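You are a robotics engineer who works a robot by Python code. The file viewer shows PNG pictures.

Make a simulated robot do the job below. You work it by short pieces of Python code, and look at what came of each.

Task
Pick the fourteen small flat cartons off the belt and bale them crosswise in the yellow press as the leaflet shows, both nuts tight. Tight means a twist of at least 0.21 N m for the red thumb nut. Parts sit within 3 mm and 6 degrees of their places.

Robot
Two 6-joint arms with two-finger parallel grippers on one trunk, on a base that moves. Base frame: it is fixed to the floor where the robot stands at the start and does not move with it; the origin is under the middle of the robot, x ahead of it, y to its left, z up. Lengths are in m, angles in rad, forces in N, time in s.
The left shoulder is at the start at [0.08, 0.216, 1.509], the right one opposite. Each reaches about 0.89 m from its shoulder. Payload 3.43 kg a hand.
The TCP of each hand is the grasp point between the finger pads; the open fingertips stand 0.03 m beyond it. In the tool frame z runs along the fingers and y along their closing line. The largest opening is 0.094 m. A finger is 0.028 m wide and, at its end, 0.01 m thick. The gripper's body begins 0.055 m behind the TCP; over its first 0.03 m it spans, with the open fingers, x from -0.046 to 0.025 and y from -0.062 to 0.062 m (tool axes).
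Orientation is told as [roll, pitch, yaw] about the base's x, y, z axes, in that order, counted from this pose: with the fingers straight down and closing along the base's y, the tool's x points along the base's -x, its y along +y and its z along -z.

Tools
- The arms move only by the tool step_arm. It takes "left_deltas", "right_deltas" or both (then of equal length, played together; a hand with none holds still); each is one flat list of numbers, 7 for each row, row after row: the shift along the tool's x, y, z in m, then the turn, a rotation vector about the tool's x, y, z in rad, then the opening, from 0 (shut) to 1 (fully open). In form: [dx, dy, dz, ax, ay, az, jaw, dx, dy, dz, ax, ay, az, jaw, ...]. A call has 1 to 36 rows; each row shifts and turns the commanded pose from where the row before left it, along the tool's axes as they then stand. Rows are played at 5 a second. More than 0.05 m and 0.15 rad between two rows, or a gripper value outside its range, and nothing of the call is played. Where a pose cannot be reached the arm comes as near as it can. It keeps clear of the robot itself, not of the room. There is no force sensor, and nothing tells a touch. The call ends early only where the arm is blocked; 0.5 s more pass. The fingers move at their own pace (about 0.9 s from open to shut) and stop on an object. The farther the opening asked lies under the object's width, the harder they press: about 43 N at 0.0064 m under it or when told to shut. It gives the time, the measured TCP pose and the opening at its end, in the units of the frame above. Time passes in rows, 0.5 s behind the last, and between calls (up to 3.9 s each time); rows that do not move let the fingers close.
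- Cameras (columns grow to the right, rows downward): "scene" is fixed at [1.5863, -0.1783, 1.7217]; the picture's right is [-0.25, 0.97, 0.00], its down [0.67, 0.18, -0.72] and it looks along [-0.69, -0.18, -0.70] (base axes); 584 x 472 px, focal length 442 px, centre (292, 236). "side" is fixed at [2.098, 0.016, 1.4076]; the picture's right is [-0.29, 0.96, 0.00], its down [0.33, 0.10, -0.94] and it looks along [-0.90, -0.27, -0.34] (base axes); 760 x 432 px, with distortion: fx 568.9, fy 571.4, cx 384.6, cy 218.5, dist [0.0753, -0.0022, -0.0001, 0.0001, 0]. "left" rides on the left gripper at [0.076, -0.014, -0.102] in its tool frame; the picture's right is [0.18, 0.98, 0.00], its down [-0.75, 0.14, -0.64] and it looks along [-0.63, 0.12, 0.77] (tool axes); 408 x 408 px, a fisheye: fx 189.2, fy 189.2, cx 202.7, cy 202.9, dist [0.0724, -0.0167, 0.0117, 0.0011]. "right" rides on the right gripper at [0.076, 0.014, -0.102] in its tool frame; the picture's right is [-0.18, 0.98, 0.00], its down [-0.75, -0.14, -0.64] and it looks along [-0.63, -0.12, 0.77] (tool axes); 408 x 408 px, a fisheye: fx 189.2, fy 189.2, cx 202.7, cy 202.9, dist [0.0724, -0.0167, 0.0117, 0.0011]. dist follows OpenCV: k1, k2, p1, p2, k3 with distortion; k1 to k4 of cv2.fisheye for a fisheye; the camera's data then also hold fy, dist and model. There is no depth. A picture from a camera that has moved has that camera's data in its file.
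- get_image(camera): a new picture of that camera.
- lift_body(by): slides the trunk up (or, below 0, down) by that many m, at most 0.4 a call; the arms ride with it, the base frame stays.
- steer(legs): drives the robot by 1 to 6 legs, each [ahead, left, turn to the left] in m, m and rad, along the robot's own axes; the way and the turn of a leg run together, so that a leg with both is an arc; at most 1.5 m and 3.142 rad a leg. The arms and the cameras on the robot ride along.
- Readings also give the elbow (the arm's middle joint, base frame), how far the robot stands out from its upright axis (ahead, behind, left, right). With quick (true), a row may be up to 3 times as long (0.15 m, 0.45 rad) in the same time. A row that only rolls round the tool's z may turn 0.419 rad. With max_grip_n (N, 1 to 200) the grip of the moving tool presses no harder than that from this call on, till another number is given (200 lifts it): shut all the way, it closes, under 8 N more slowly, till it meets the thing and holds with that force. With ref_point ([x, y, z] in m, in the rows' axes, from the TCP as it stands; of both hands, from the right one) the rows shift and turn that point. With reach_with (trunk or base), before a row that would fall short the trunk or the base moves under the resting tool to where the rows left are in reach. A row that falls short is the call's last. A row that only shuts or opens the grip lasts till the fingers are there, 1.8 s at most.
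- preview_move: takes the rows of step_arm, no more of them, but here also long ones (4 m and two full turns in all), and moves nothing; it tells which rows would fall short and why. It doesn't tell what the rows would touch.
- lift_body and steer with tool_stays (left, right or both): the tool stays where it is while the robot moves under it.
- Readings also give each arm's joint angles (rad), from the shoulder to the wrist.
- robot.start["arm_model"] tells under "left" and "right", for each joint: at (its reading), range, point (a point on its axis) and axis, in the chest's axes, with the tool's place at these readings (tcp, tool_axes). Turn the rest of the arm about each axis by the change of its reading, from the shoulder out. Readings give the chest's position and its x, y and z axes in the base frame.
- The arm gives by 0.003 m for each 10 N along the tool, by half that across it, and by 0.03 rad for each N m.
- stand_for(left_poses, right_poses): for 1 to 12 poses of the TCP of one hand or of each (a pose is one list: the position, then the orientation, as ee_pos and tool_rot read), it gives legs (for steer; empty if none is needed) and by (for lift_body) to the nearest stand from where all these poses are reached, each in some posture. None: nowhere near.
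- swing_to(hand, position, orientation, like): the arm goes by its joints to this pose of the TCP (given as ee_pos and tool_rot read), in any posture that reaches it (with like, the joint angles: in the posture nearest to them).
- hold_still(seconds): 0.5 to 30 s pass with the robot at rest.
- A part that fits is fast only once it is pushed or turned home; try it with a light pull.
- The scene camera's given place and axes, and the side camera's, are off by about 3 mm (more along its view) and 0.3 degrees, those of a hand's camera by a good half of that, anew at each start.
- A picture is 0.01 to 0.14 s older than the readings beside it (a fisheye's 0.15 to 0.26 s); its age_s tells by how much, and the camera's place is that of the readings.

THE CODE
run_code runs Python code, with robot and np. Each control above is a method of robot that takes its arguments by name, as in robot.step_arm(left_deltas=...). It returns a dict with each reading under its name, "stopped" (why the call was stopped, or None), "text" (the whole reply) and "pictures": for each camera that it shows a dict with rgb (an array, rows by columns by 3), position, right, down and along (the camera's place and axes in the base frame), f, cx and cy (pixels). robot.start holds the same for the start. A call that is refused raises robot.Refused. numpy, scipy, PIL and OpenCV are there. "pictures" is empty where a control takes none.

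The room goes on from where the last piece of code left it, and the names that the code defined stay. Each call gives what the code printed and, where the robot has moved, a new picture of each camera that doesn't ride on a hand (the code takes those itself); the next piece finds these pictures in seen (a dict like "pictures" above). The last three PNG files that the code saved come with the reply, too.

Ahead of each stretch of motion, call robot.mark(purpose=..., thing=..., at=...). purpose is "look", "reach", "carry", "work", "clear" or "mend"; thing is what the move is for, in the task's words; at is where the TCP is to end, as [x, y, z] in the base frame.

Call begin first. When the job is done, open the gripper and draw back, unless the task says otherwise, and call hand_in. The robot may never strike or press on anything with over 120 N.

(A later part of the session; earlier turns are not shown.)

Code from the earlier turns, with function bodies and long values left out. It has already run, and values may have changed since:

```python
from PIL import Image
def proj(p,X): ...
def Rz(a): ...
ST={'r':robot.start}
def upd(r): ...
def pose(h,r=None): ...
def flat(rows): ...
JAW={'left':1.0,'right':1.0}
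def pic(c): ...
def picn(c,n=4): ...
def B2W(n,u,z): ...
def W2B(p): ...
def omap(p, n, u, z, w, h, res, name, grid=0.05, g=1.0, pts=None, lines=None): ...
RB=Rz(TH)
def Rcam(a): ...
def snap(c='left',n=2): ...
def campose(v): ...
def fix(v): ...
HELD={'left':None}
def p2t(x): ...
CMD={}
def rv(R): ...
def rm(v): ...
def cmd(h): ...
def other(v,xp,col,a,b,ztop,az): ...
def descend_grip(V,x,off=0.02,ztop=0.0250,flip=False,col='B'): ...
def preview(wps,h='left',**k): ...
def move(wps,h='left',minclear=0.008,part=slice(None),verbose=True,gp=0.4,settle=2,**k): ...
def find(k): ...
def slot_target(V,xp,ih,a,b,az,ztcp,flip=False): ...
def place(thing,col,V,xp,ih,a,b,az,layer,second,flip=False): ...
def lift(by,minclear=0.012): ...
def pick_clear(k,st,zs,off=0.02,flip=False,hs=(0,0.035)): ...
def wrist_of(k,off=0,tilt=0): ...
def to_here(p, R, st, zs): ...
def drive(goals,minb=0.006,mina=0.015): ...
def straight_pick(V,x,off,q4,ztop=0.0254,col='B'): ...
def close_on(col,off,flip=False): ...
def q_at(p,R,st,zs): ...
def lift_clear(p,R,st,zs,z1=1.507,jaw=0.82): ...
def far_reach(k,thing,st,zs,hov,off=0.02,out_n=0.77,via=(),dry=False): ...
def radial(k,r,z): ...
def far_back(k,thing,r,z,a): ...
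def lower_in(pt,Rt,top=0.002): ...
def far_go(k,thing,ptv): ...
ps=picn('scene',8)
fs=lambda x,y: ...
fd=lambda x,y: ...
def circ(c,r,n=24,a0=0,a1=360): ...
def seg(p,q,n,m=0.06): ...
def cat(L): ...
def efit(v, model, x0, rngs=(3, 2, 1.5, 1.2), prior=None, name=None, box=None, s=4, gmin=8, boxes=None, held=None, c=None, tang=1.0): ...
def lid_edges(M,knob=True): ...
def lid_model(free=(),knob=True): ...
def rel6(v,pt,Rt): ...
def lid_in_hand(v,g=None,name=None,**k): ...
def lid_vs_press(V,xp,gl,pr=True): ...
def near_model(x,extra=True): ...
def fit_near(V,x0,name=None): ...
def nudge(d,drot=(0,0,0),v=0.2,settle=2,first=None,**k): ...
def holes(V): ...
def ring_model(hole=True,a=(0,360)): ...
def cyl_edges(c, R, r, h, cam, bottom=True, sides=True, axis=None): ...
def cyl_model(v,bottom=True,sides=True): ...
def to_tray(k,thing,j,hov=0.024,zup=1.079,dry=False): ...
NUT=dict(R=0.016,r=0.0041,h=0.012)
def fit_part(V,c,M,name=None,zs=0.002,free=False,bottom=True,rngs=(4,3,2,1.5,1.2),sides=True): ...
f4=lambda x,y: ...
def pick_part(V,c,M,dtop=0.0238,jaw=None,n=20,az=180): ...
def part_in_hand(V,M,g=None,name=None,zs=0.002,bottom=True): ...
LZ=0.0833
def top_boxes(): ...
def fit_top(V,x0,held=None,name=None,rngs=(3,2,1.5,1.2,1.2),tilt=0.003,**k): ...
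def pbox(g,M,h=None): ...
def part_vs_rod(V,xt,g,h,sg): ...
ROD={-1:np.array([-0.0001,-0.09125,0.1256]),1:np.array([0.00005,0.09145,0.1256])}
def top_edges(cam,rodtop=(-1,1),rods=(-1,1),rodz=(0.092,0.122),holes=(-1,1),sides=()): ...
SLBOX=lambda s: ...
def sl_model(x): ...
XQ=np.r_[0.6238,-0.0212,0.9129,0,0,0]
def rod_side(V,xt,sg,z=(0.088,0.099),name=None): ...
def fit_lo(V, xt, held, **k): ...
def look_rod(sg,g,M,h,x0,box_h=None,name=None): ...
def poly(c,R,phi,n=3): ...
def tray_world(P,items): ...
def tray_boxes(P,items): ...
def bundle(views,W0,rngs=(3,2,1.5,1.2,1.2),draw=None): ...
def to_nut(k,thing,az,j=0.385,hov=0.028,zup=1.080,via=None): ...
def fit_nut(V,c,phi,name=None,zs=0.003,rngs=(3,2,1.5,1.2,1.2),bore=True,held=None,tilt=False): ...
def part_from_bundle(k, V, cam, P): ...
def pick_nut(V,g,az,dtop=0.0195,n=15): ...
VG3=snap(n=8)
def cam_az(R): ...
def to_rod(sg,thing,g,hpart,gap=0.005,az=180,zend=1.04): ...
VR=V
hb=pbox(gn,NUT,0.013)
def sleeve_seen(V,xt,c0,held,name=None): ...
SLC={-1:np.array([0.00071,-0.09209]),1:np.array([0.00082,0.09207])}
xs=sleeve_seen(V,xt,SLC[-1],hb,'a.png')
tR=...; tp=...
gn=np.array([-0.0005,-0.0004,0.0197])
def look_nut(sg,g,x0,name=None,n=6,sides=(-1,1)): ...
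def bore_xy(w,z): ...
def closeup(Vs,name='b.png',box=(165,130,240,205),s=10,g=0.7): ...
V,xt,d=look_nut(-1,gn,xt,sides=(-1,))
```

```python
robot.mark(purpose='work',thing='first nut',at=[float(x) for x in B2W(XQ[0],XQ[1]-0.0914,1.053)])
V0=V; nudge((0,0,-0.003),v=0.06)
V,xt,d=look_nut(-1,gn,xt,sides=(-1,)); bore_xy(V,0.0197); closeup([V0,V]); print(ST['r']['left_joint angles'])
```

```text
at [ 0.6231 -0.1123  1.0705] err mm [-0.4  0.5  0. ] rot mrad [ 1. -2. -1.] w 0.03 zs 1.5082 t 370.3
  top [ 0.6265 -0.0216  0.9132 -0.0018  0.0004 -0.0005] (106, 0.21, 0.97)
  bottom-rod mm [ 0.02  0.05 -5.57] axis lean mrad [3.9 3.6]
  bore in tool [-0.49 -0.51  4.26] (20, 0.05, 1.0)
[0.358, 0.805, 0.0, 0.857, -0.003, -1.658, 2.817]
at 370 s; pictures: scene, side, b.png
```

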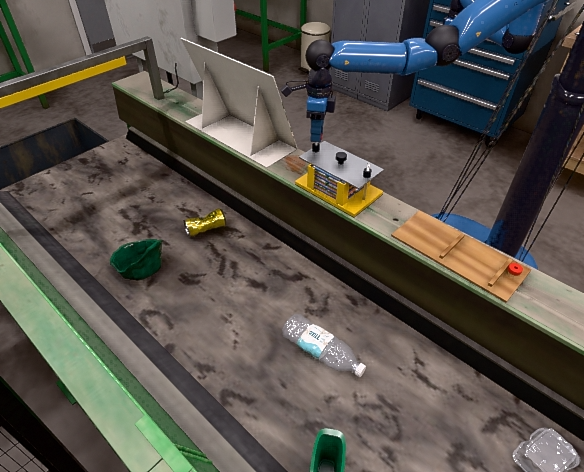

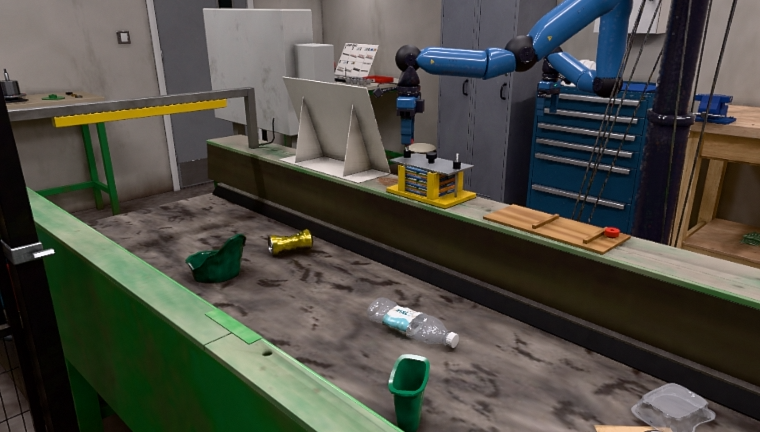

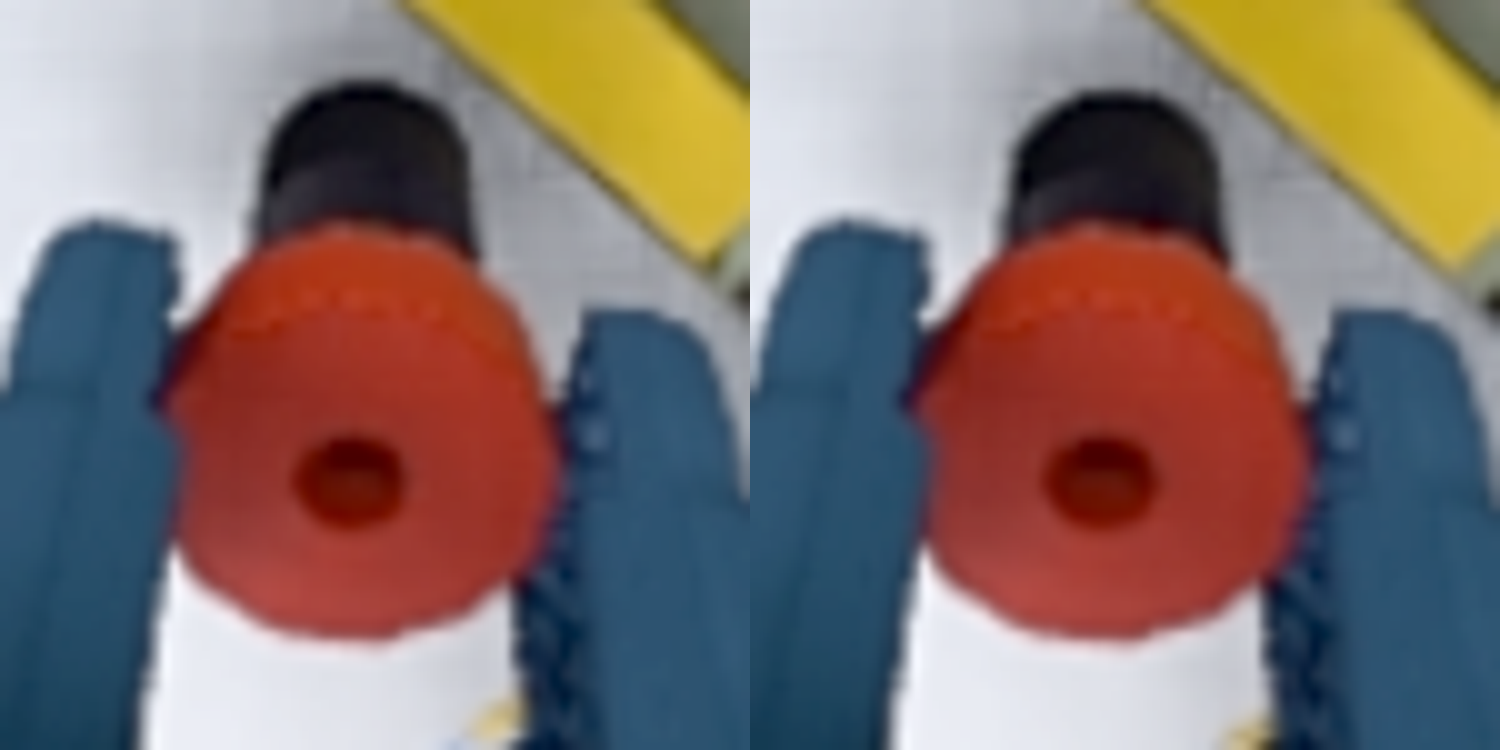

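```python
zc=d[2]   # where the commanded pose would put the nut's bottom
for i in range(4):
    st=min(0.004,zc+0.0223+0.0005); nudge((0,0,-st),v=0.1,settle=1,ease=0); zc-=st
    V,xt,d=look_nut(-1,gn,xt,sides=(-1,)); bx=bore_xy(V,0.0197); print('   lag mm',round((d[2]-zc)*1e3,2))
    if d[2]-zc>0.0012 or abs(bx[0]+0.0005)>0.0004: break
closeup([V0,V])
```

```text
at [ 0.6239 -0.1134  1.0659] err mm [ 0.4 -0.5 -0.6] rot mrad [ 1. -2. -1.] w 0.03 zs 1.5082 t 370.8
  top [ 0.6248 -0.0209  0.9109 -0.0015  0.0004 -0.0007] (106, 0.2, 0.98)
  bottom-rod mm [ 0.01 -0.03 -6.51] axis lean mrad [4.8 4.3]
  bore in tool [-0.53 -0.51  4.25] (18, 0.05, 1.0)
   lag mm 3.06
at 371 s; pictures: scene, side, b.png
```

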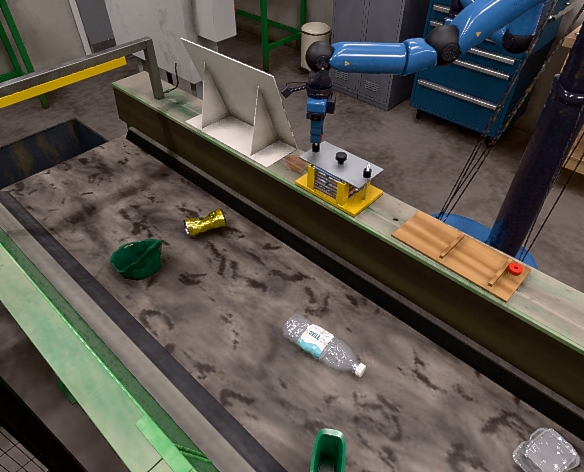

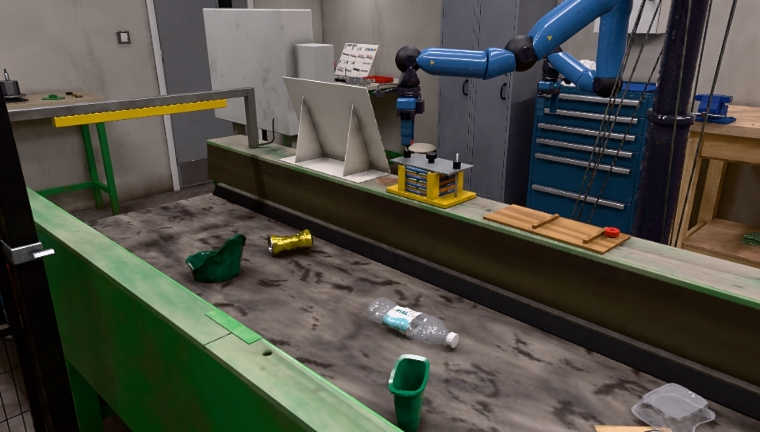

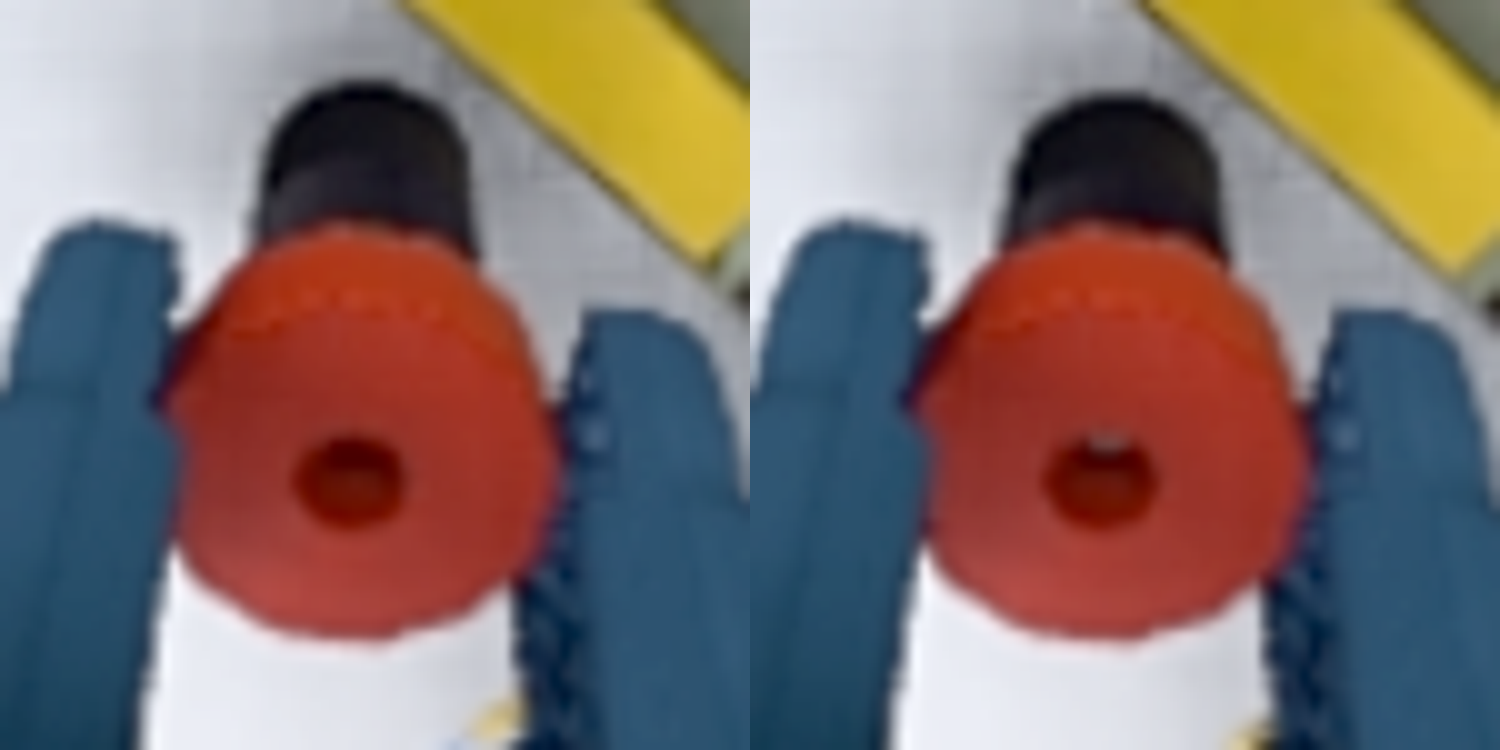

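```python
def roll_rows(ang,dz=0,jaw=0,mx=0.415,ease=True,dxy=(0,0)):
    n=int(np.ceil(abs(ang)/mx+(0.8 if ease else 0)-1e-9)); w=np.ones(n)
    if ease and n>2: w[0]=w[-1]=0.6
    w/=w.sum(); rows=[]; a=0
    for k in w:
        d=Rz(-a)@[dxy[0]*k,dxy[1]*k,0]; rows.append([d[0],d[1],dz*k,0,0,ang*k,jaw]); a+=ang*k
    return rows
def play(rows,**k):
    p,R=cmd('left'); t=robot.preview_move(left_deltas=flat(rows))['text']; assert t.startswith('every row'),t
    r=upd(robot.step_arm(left_deltas=flat(rows),**k))
    for w in rows: p=p+R@np.array(w[:3]); R=R@rm(np.array(w[3:6]))
    CMD['left']=(p,R); JAW['left']=rows[-1][6]
    if r['stopped'] or 'short' in r['text']: print('!!',r['text']); raise RuntimeError('stopped')
    print('  J7',r['left_joint angles'][6],'w',r['left_gripper_width'],'tcp',W2B(pose('left')[0]),'t',r['time_s']); return r
Z0=lambda j:[0,0,0,0,0,0,j]
play(roll_rows(5.73)+[Z0(0)])
V1=V; V,xt,d=look_nut(-1,gn,xt,name='a.png'); bx=bore_xy(V,0.0197); tp,tR=campose(V); fit_nut(V,W2B(tp+tR@gn),np.radians(cam_az(tR)+15+1),zs=1e-4); closeup([V1,V]); print(cam_az(tR),'lag',(d[2]-zc)*1e3)
```

```text
J7 -2.908 w 0.03 tcp [ 0.6237 -0.1137  1.0661] t 374.2
  top [ 0.6283 -0.0211  0.9118  0.0012  0.0027 -0.0442] (147, 0.13, 1.0)
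  bottom-rod mm [ 0.23 -0.53 -8.27] axis lean mrad [2.9 0.7]
  bore in tool [-0.41 -0.44  4.18] (20, 0.03, 1.0)
  nut [ 624.9 -113.1 1046. ] phi 19.6 flat-vs-pad 0.7 deg bore 4.20  (39, 0.14, 1.0) in tool mm [-0.25 -0.4  19.71]
333.87211009605596 lag 1.301075247513824
at 374 s; pictures: scene, side, a.png, b.png
```

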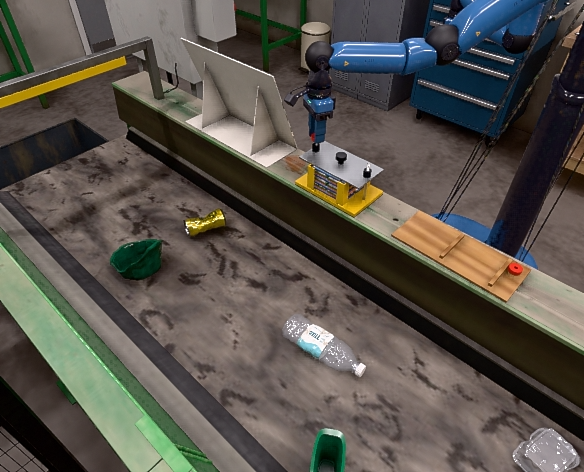

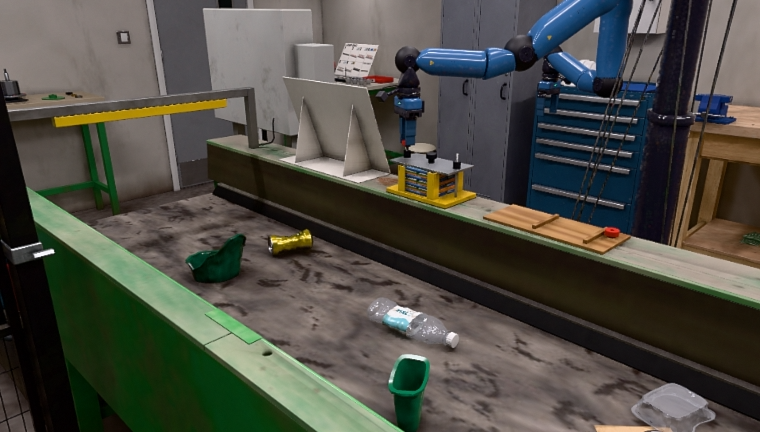

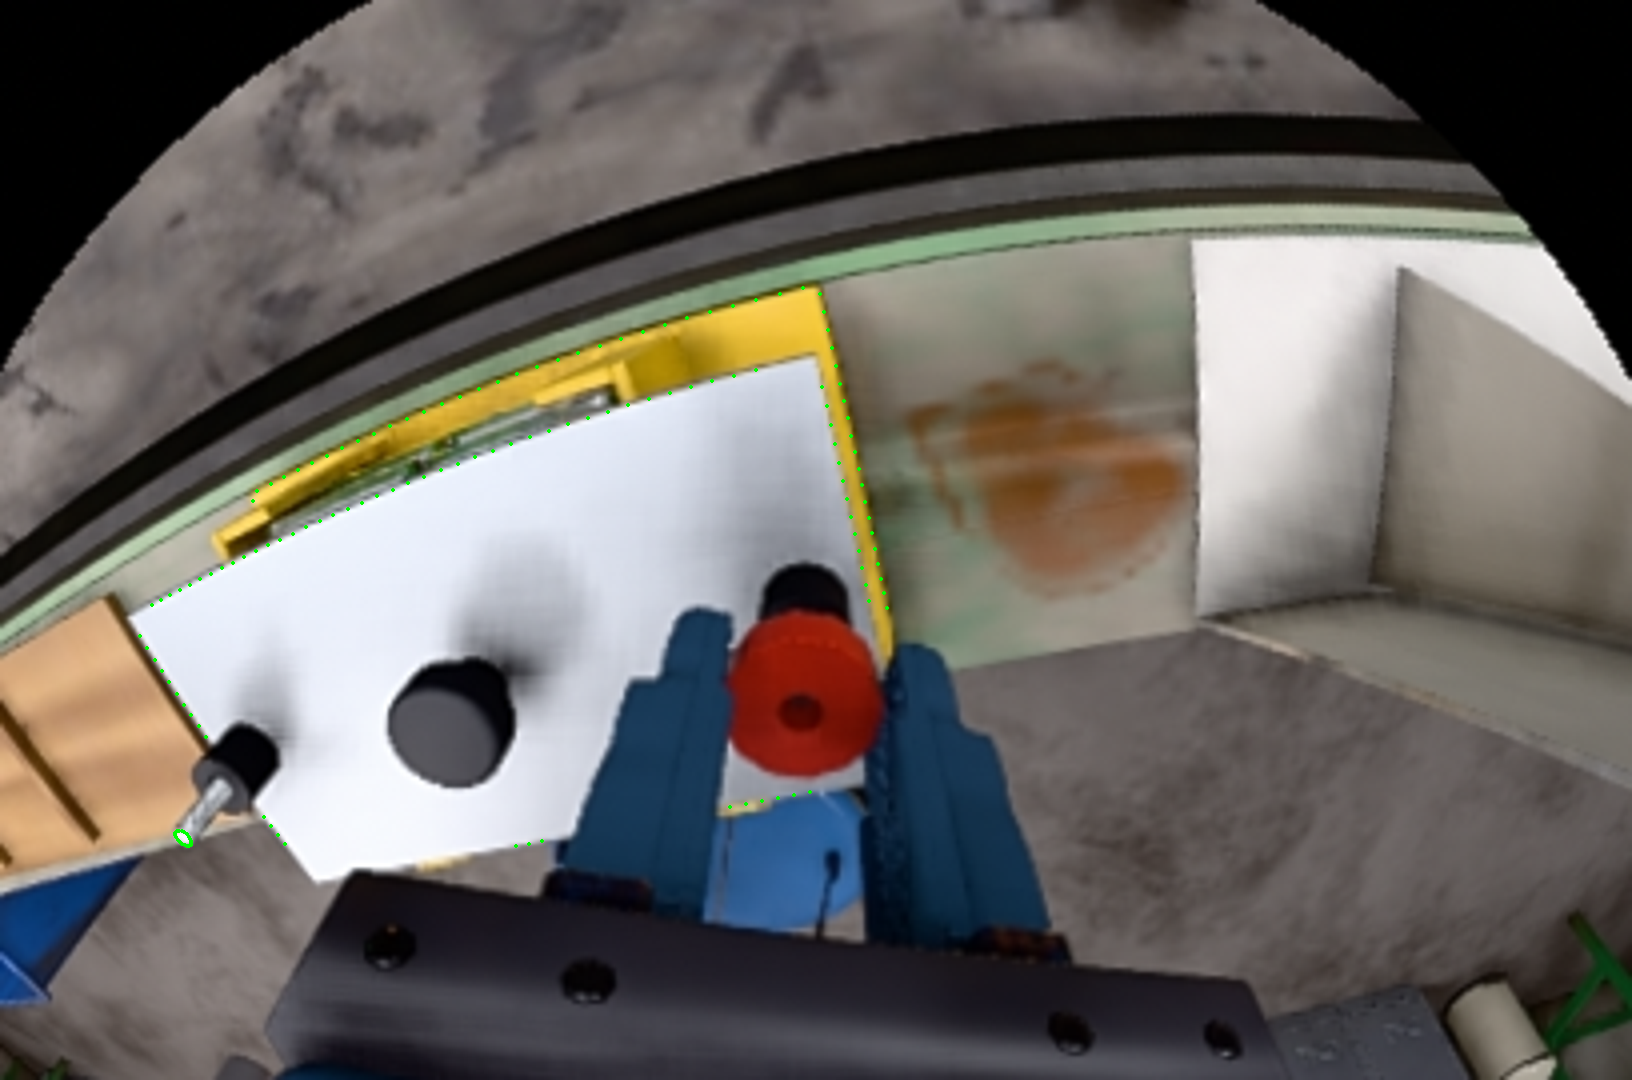

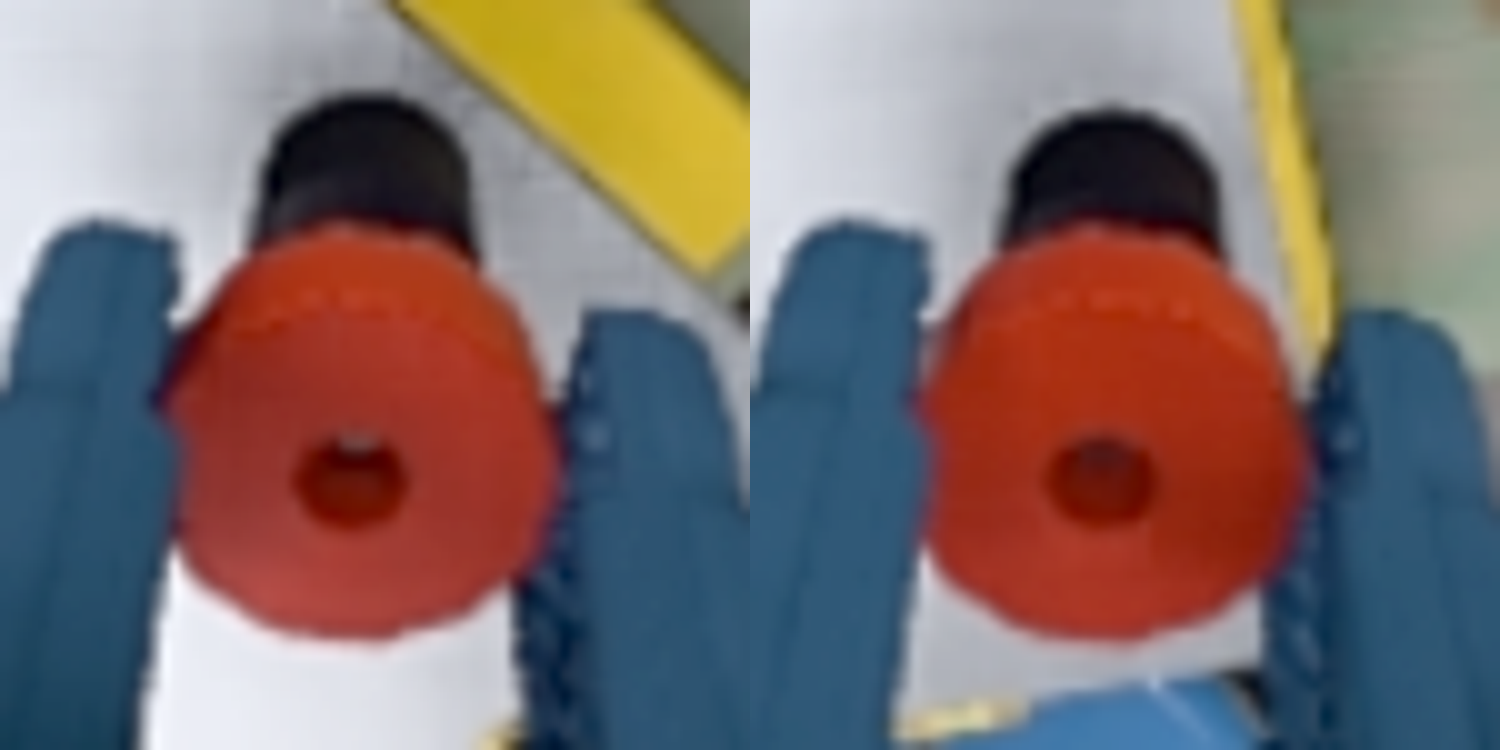

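```python
print(V.get('age_s'),[k for k in V if k not in('rgb','fl','r','read')])
omap(fix(V),0.622,-0.05,0.913,0.36,0.22,0.00025,'a.png',0.02)
p3=picn('scene',6); a=p3['rgb'][140:225,285:395].astype(float); b=ps['rgb'][140:225,285:395].astype(float)
Image.fromarray(np.hstack([a,b]).astype(np.uint8)).resize((220*7,85*7),Image.BICUBIC).save('b.png')
Image.fromarray(np.clip(128+2*(a-b),0,255).astype(np.uint8)).resize((110*8,85*8),Image.BICUBIC).save('c.png')
```

```text
0.201 ['position', 'right', 'down', 'along', 'f', 'cx', 'cy', 'fy', 'dist', 'model', 'age_s']
at 374 s; pictures: a.png, b.png, c.png
```

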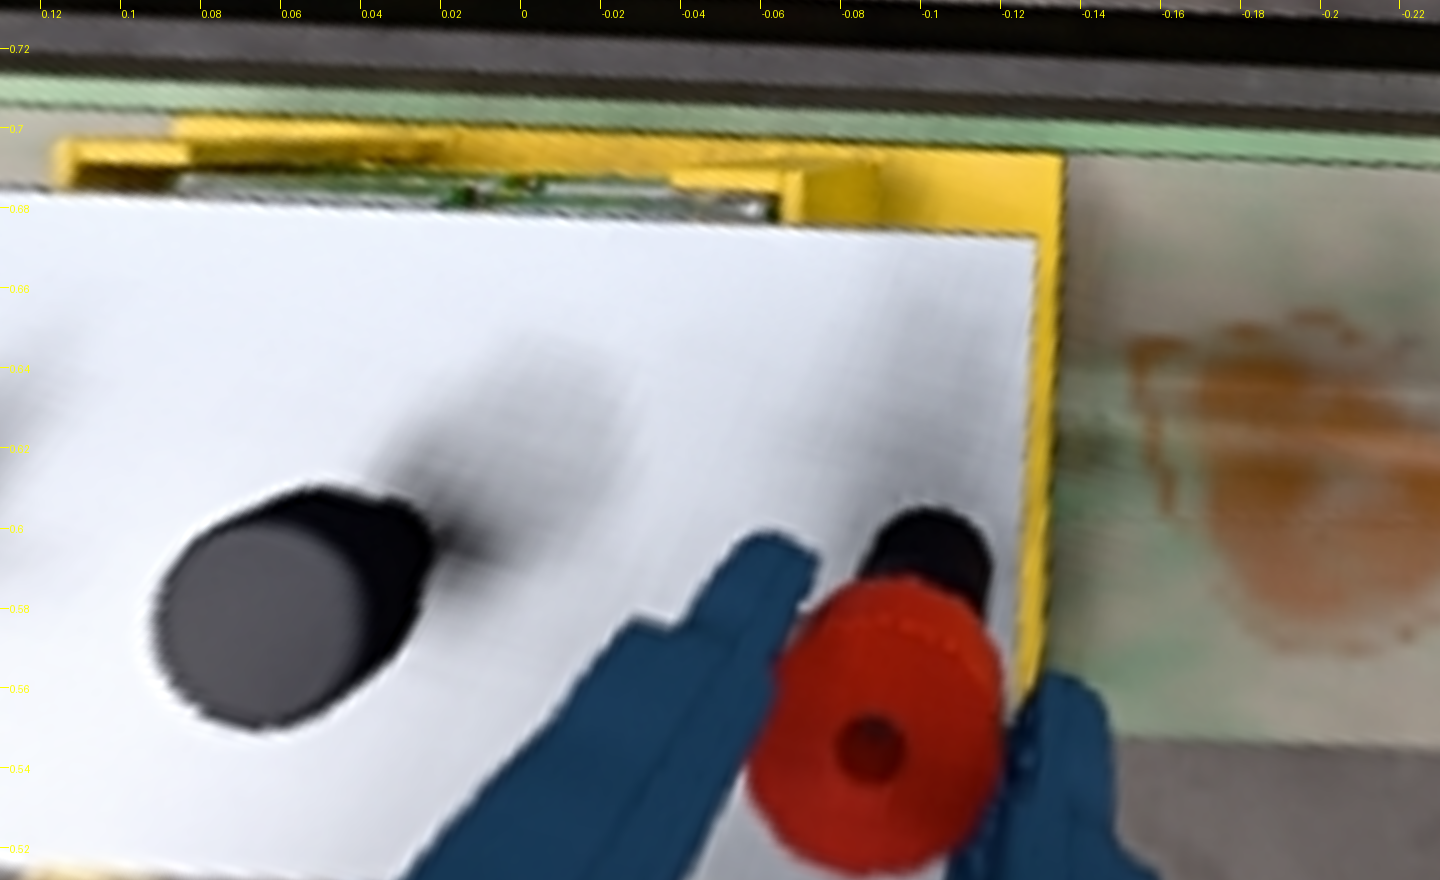

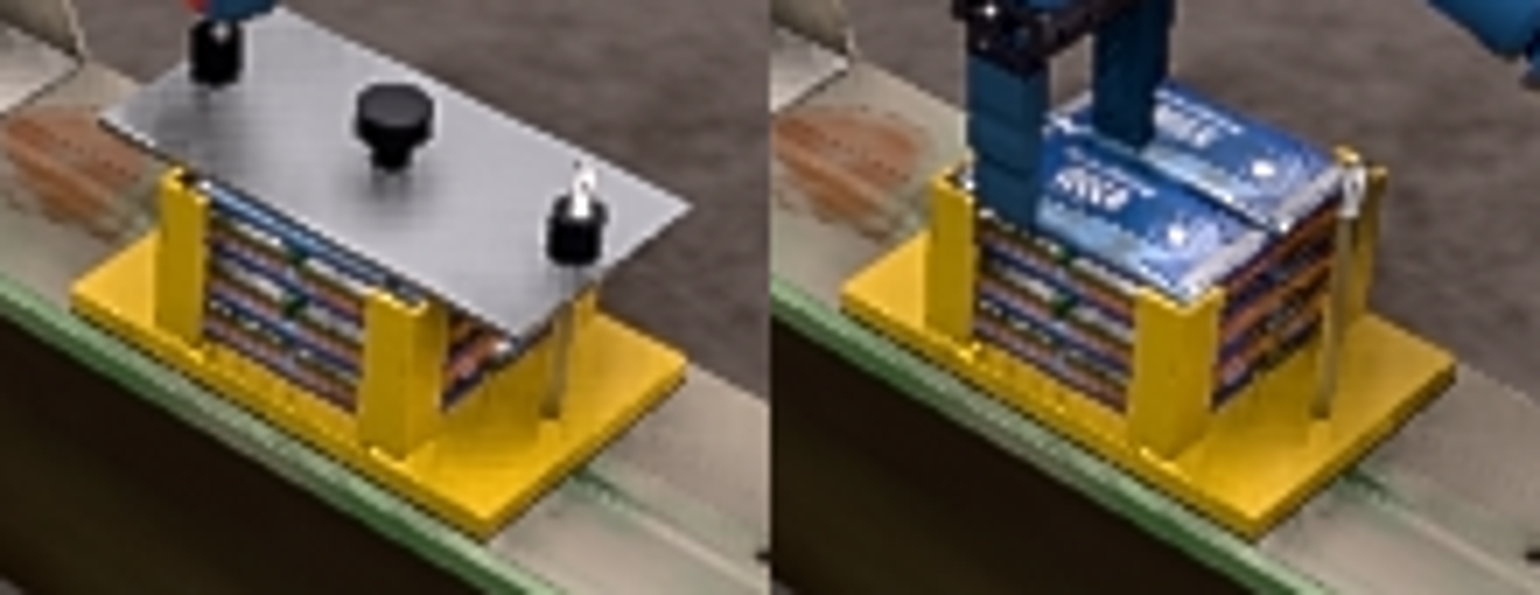

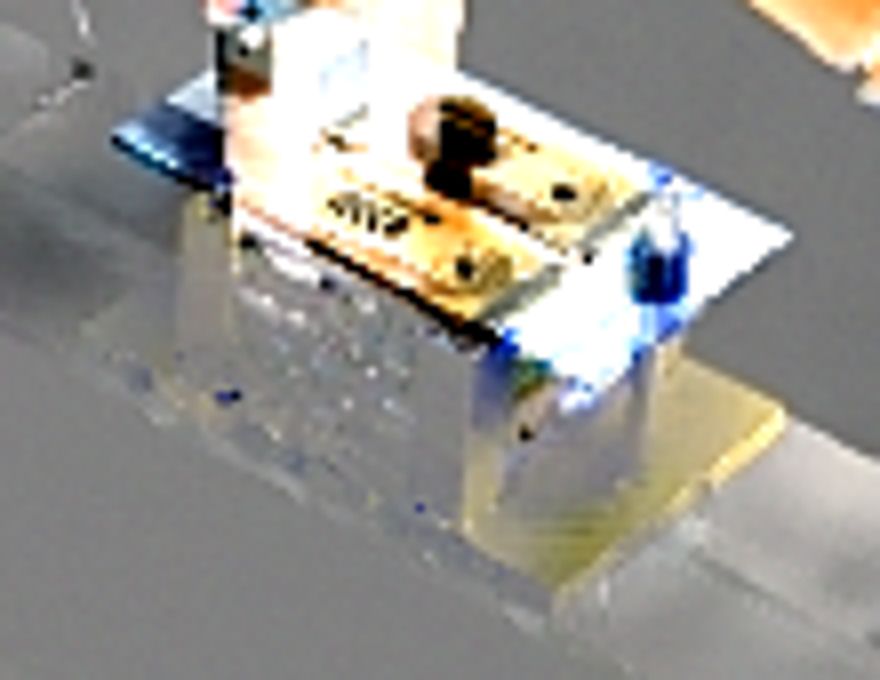

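```python
STK=np.radians(330); JO=0.42
play([Z0(JO)]+roll_rows(-STK,jaw=JO)+[Z0(JO)]*2); HELD['left']=None
def nut_state(sg,x0,zb,name=None,n=6,phi=None):
    # fingers open: the rod's place in the tool frame, and the nut's height on it
    pic('left'); V=snap(n=n); tp,tR=campose(V); R,o=p2t(x0); g=tR.T@(R@(ROD[sg]+[0,0,zb+0.017])+o-tp)
    xt=fit_top(V,x0,held=pbox(g,NUT,0.013),rodtop=(-sg,),rods=(),holes=(),sides=(-1,1),tilt=0.002,name=name); R,o=p2t(xt); ph=np.radians(cam_az(tR)+15) if phi is None else phi
    cam=(fix(V)['position']-o)@R; zt=ROD[sg][2]+zb+0.017
    def m(x):
        c=np.r_[ROD[sg][:2]+x[2:4],x[0]]; P_,D=cat([poly(c,NUT['R'],x[1],4)]+([circ(c,0.0043,16)] if zb>-0.0135 else [])); return P_@R.T+o,D@R.T
    uv=proj(fix(V),R@np.r_[ROD[sg][:2],zt]+o)[0].round().astype(int)
    x,q=efit(V,m,[zt,ph,0,0],rngs=(3,2,1.5,1.2),tang=0.4,prior=lambda x:np.repeat(x[2:4]/0.0003*.1,9),name='b.png' if name else None,box=(uv[0]-40,uv[1]-40,uv[0]+40,uv[1]+35),s=13)
    g=tR.T@(R@np.r_[ROD[sg][:2],x[0]]+o-tp); rel=(np.degrees(x[1]+xt[5])-cam_az(tR))%30-15; zb=x[0]-0.017-ROD[sg][2]
    print('  nut bottom %.2f mm, flat-vs-pad %.1f, off'%(zb*1e3,rel),(x[2:]*1e3).round(2),q,'top in tool',(g*1e3).round(2)); return V,xt,zb,g,rel
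V,xt,zb,g,rel=nut_state(-1,XQ,-0.0083,name='a.png')
```

```text
J7 2.852 w 0.04 tcp [ 0.6228 -0.1117  1.0654] t 378.4
  top [ 0.6238 -0.0217  0.9137 -0.0014  0.0011  0.0014] (102, 0.2, 0.96)
  nut bottom -7.08 mm, flat-vs-pad -2.7, off [-0.06 -0.01] (7, 0.18, 1.0) top in tool [-0.21 -0.36 17.62]
at 378 s; pictures: scene, side, a.png, b.png
```

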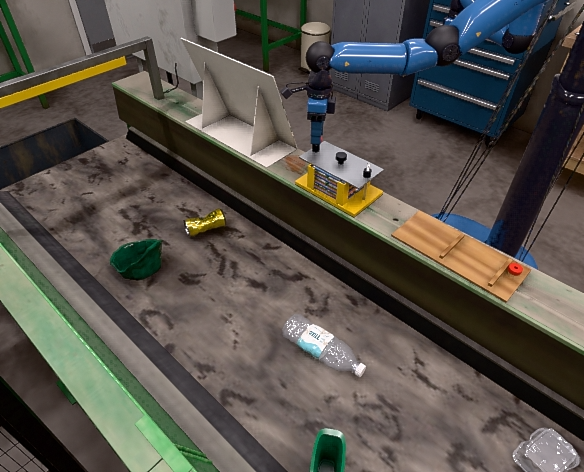

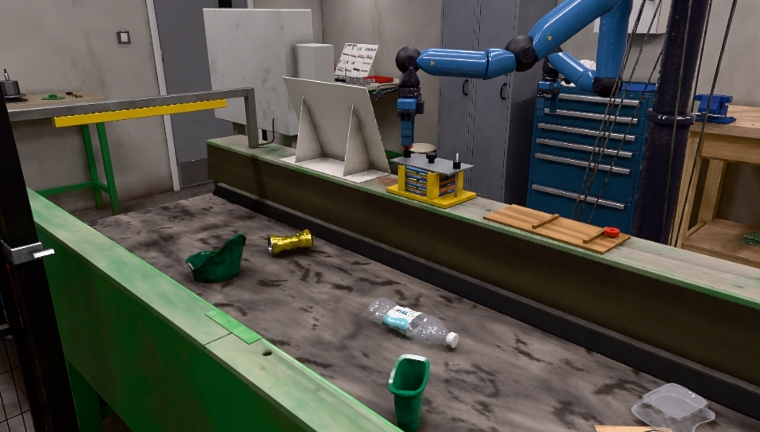

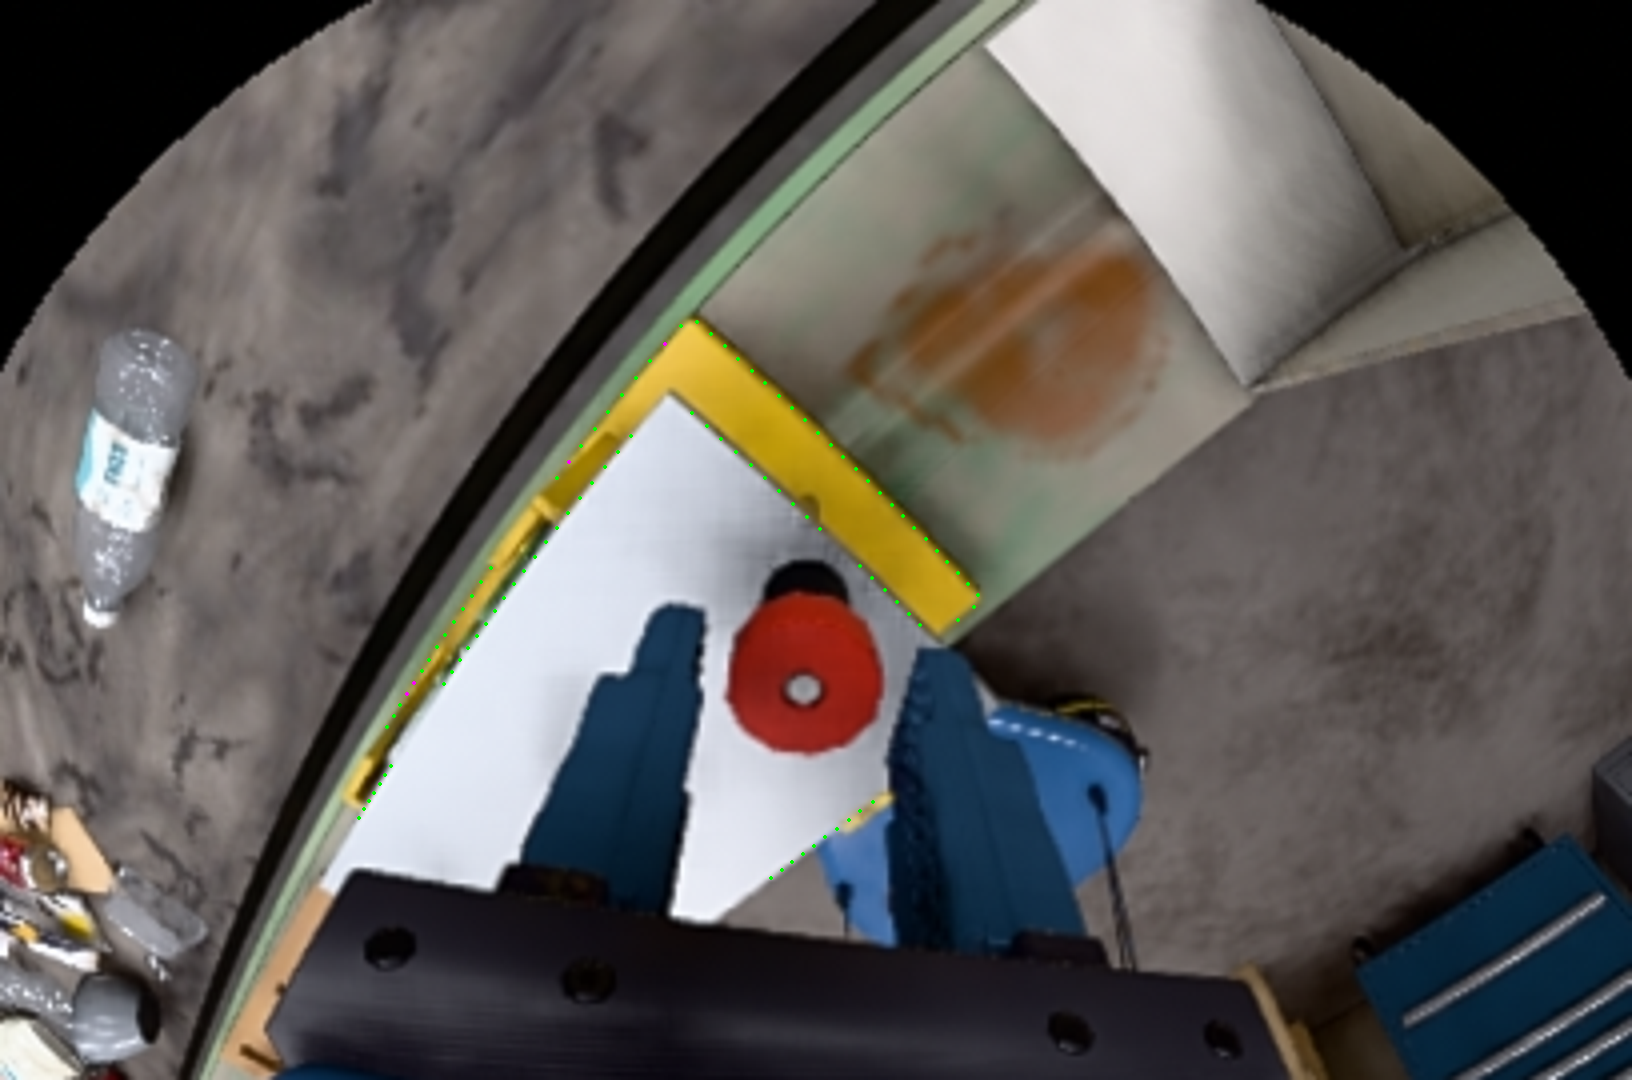

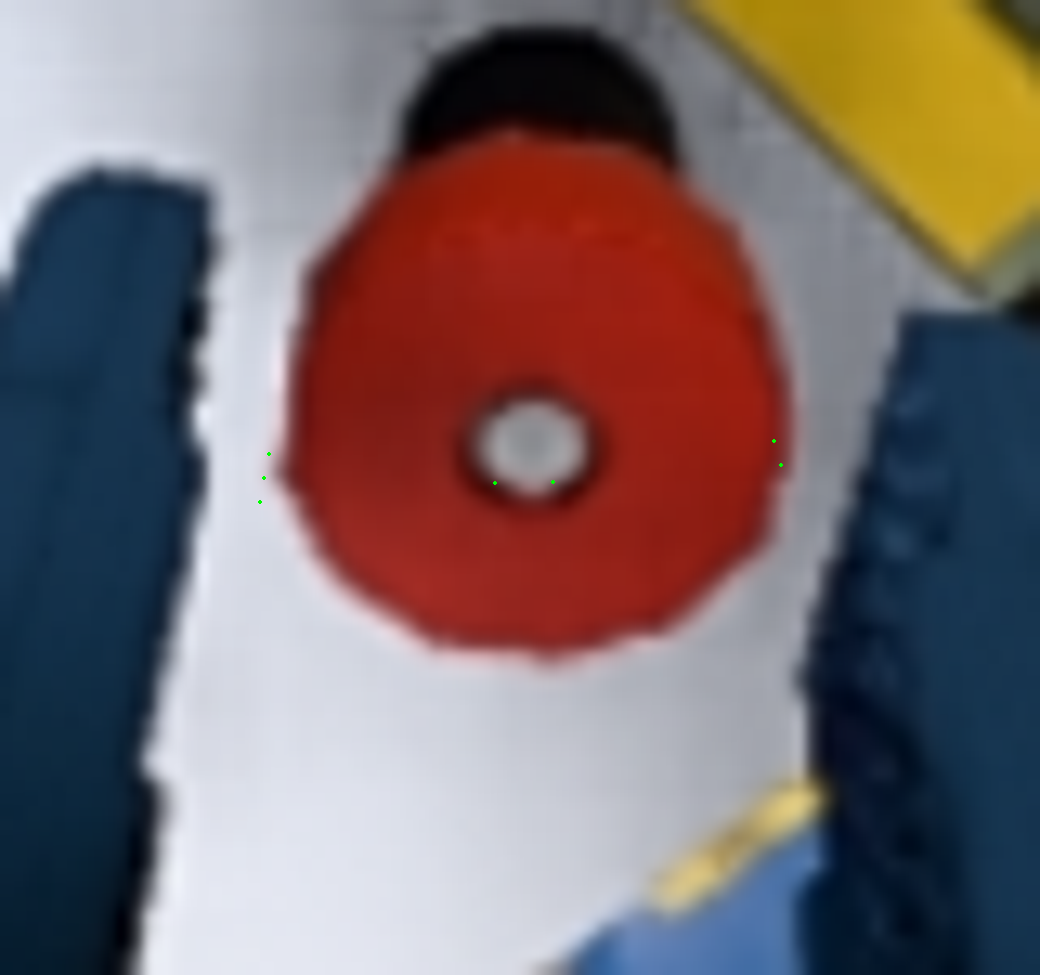

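```python
def nut_state(sg,x0,zb,name=None,n=6,V=None,verbose=True):
    if V is None: pic('left'); V=snap(n=n)
    tp,tR=campose(V); R,o=p2t(x0); g=tR.T@(R@(ROD[sg]+[0,0,zb+0.017])+o-tp)
    xt=fit_top(V,x0,held=pbox(g,NUT,0.013),rodtop=(-sg,),rods=(),holes=(),sides=(-1,1),tilt=0.002,name=name); R,o=p2t(xt)
    cam=(fix(V)['position']-o)@R; zt=ROD[sg][2]+zb+0.017; ca=np.arctan2(*(cam[:2]-ROD[sg][:2])[::-1]); best=None
    for ph in np.radians(cam_az(tR)+15+np.array([0,-10,10])):
        P0_,_=poly((0,0,0),1,ph,4); cs=np.cos(np.arctan2(P0_[:,1],P0_[:,0])-ca); far=cs<0.1; near=cs>0.3
        def m(x):
            c=np.r_[ROD[sg][:2]+x[2:4],x[0]]; P_,D=poly(c,NUT['R'],x[1],4); P_,D=np.vstack([P_[far],P_[near]-[0,0,x[4]]]),np.vstack([D[far],D[near]]); return P_@R.T+o,D@R.T
        uv=proj(fix(V),R@np.r_[ROD[sg][:2],zt]+o)[0].round().astype(int)
        kw=dict(tang=0.4,prior=lambda x:np.r_[np.repeat(x[2:4]/0.0002*.1,9),np.repeat((x[4]-0.012)/0.0005*.1,9)],box=(uv[0]-40,uv[1]-40,uv[0]+40,uv[1]+35),s=13)
        x,q=efit(V,m,[zt,ph,0,0,0.012],rngs=(3,2,1.5,1.2),**kw)
        if best is None or q[1]<best[1][1]:
            best=(x,q)
            if name: efit(V,m,x,rngs=(1.2,),name='b.png',**kw)
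    x,q=best; g=tR.T@(R@np.r_[ROD[sg][:2],x[0]]+o-tp); rel=(np.degrees(x[1]+xt[5])-cam_az(tR))%30-15; zb=x[0]-0.017-ROD[sg][2]
    print('  nut bottom %.2f mm, phi %.1f flat-vs-pad %.1f, off'%(zb*1e3,np.degrees(x[1])%30,rel),(x[2:]*1e3).round(2),q,'top in tool',(g*1e3).round(2)); return V,xt,zb,g,rel
V,xt,zb,g,rel=nut_state(-1,xt,-0.017,name='a.png',V=V)
pd2=picn('side',8); Image.fromarray(pd2['rgb'][125:175,385:445]).resize((1200,1000),Image.BICUBIC).save('a.png')
```

```text
top [ 0.6238 -0.0217  0.9137 -0.0013  0.001   0.0015] (101, 0.21, 0.96)
  nut bottom -17.55 mm, phi 20.6 flat-vs-pad 1.8, off [-0.34 -0.17 12.06] (45, 0.11, 1.0) top in tool [-0.19 -0.35 28.11]
at 378 s; pictures: b.png, a.png
```

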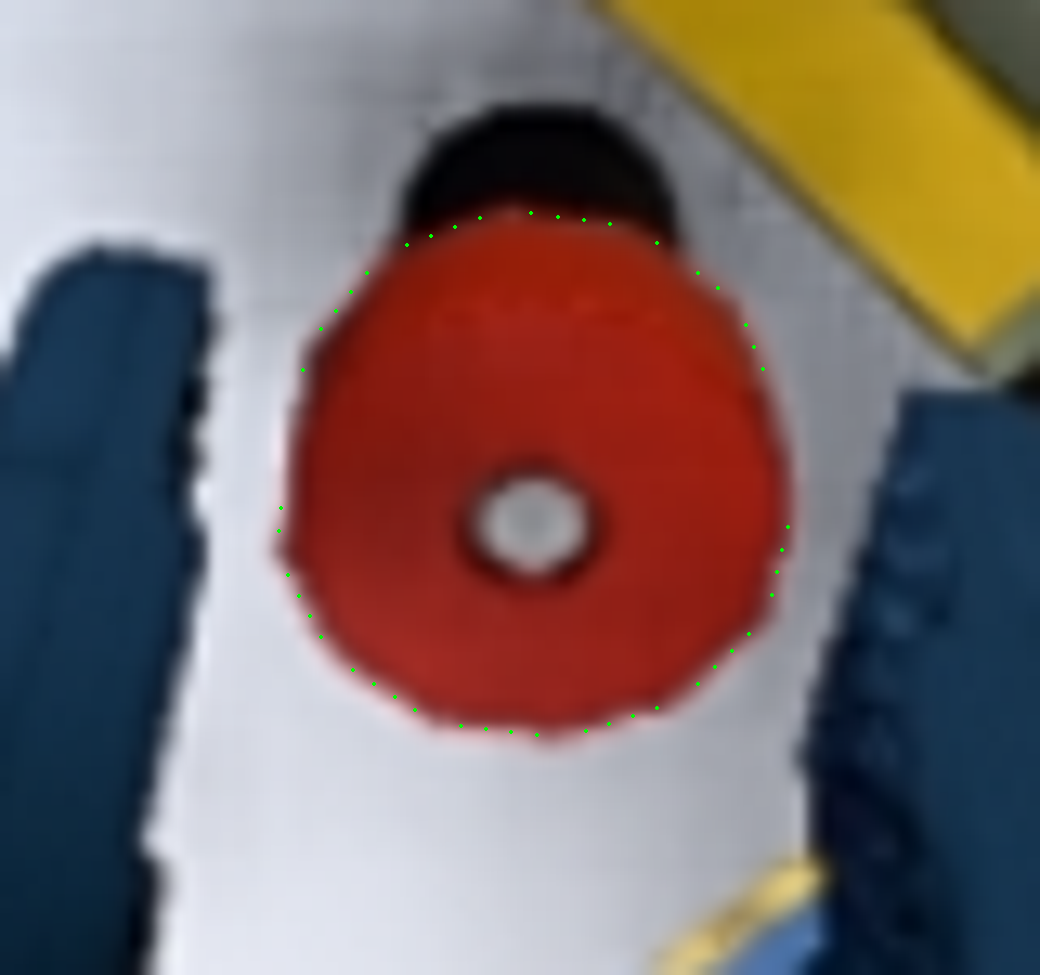

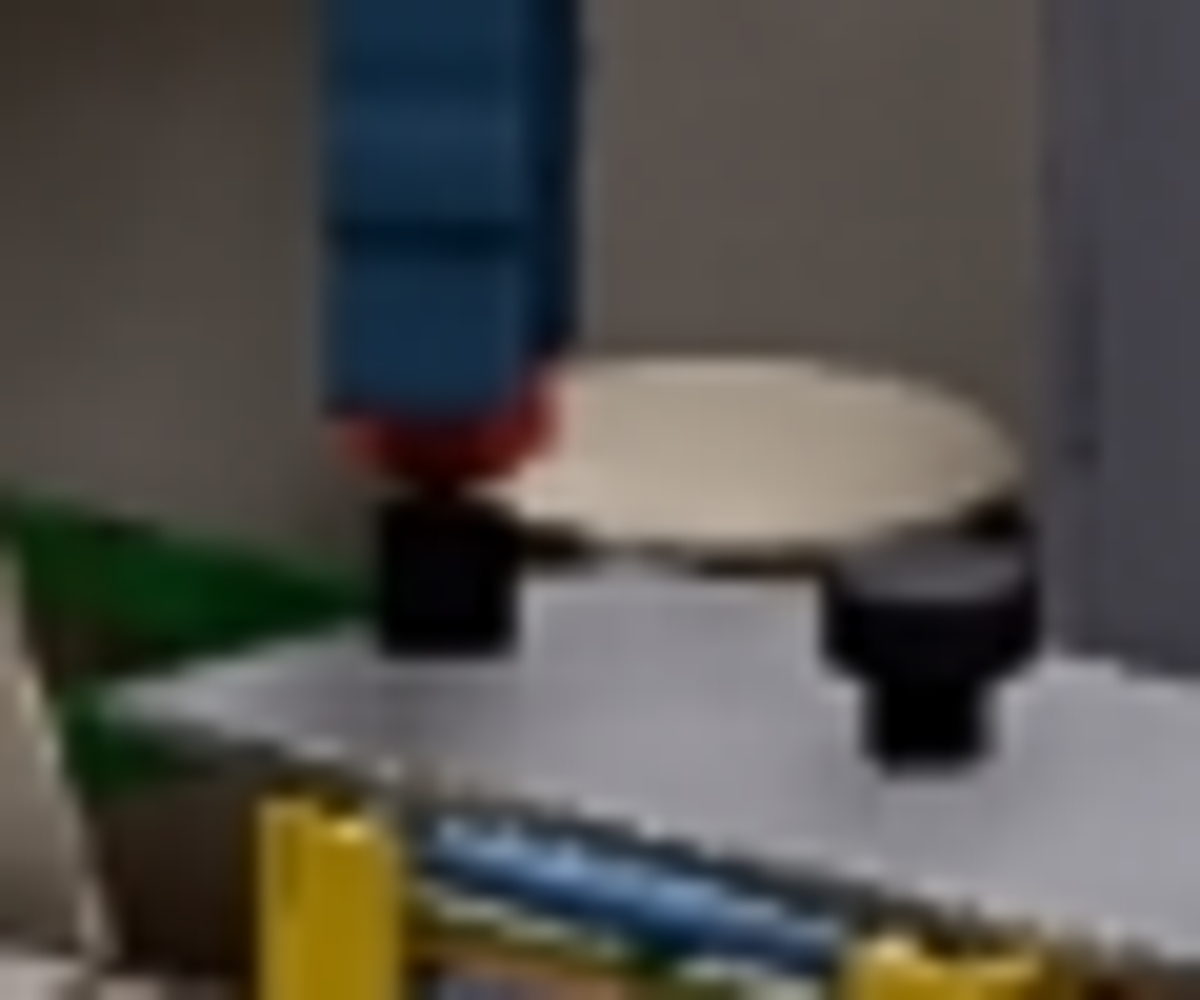

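```python
def go_grip(g,dtop=0.0195,jaw=JO,dyaw=0.0):
    dx,dy,dz=g[0]+0.0003,g[1]+0.0003,g[2]-dtop; return [[dx*.6,dy*.6,dz*.6,0,0,dyaw*.6,jaw],[dx*.4,dy*.4,dz*.4,0,0,dyaw*.4,jaw]]
rows=go_grip(g,dyaw=-np.radians(rel)*0.5)+[Z0(JO),Z0(0),[0,0,0.001,0,0,0,0]]
try: play(rows+roll_rows(STK,dz=0.0013)+[Z0(0)]*2)
except robot.Refused as e: print('refused',e)
V,xt,zb,g,rel=nut_state(-1,xt,zb-0.001,name='a.png')
```

```text
J7 -2.899 w 0.0313 tcp [ 0.6218 -0.1131  1.0573] t 383.8
  top [ 0.625  -0.0216  0.9124  0.0008  0.0044 -0.0092] (143, 0.1, 0.99)
  nut bottom -17.82 mm, phi 20.6 flat-vs-pad 0.6, off [-0.16 -0.24 11.9 ] (33, 0.11, 1.0) top in tool [ 0.16 -0.73 19.32]
at 384 s; pictures: scene, side, a.png, b.png
```

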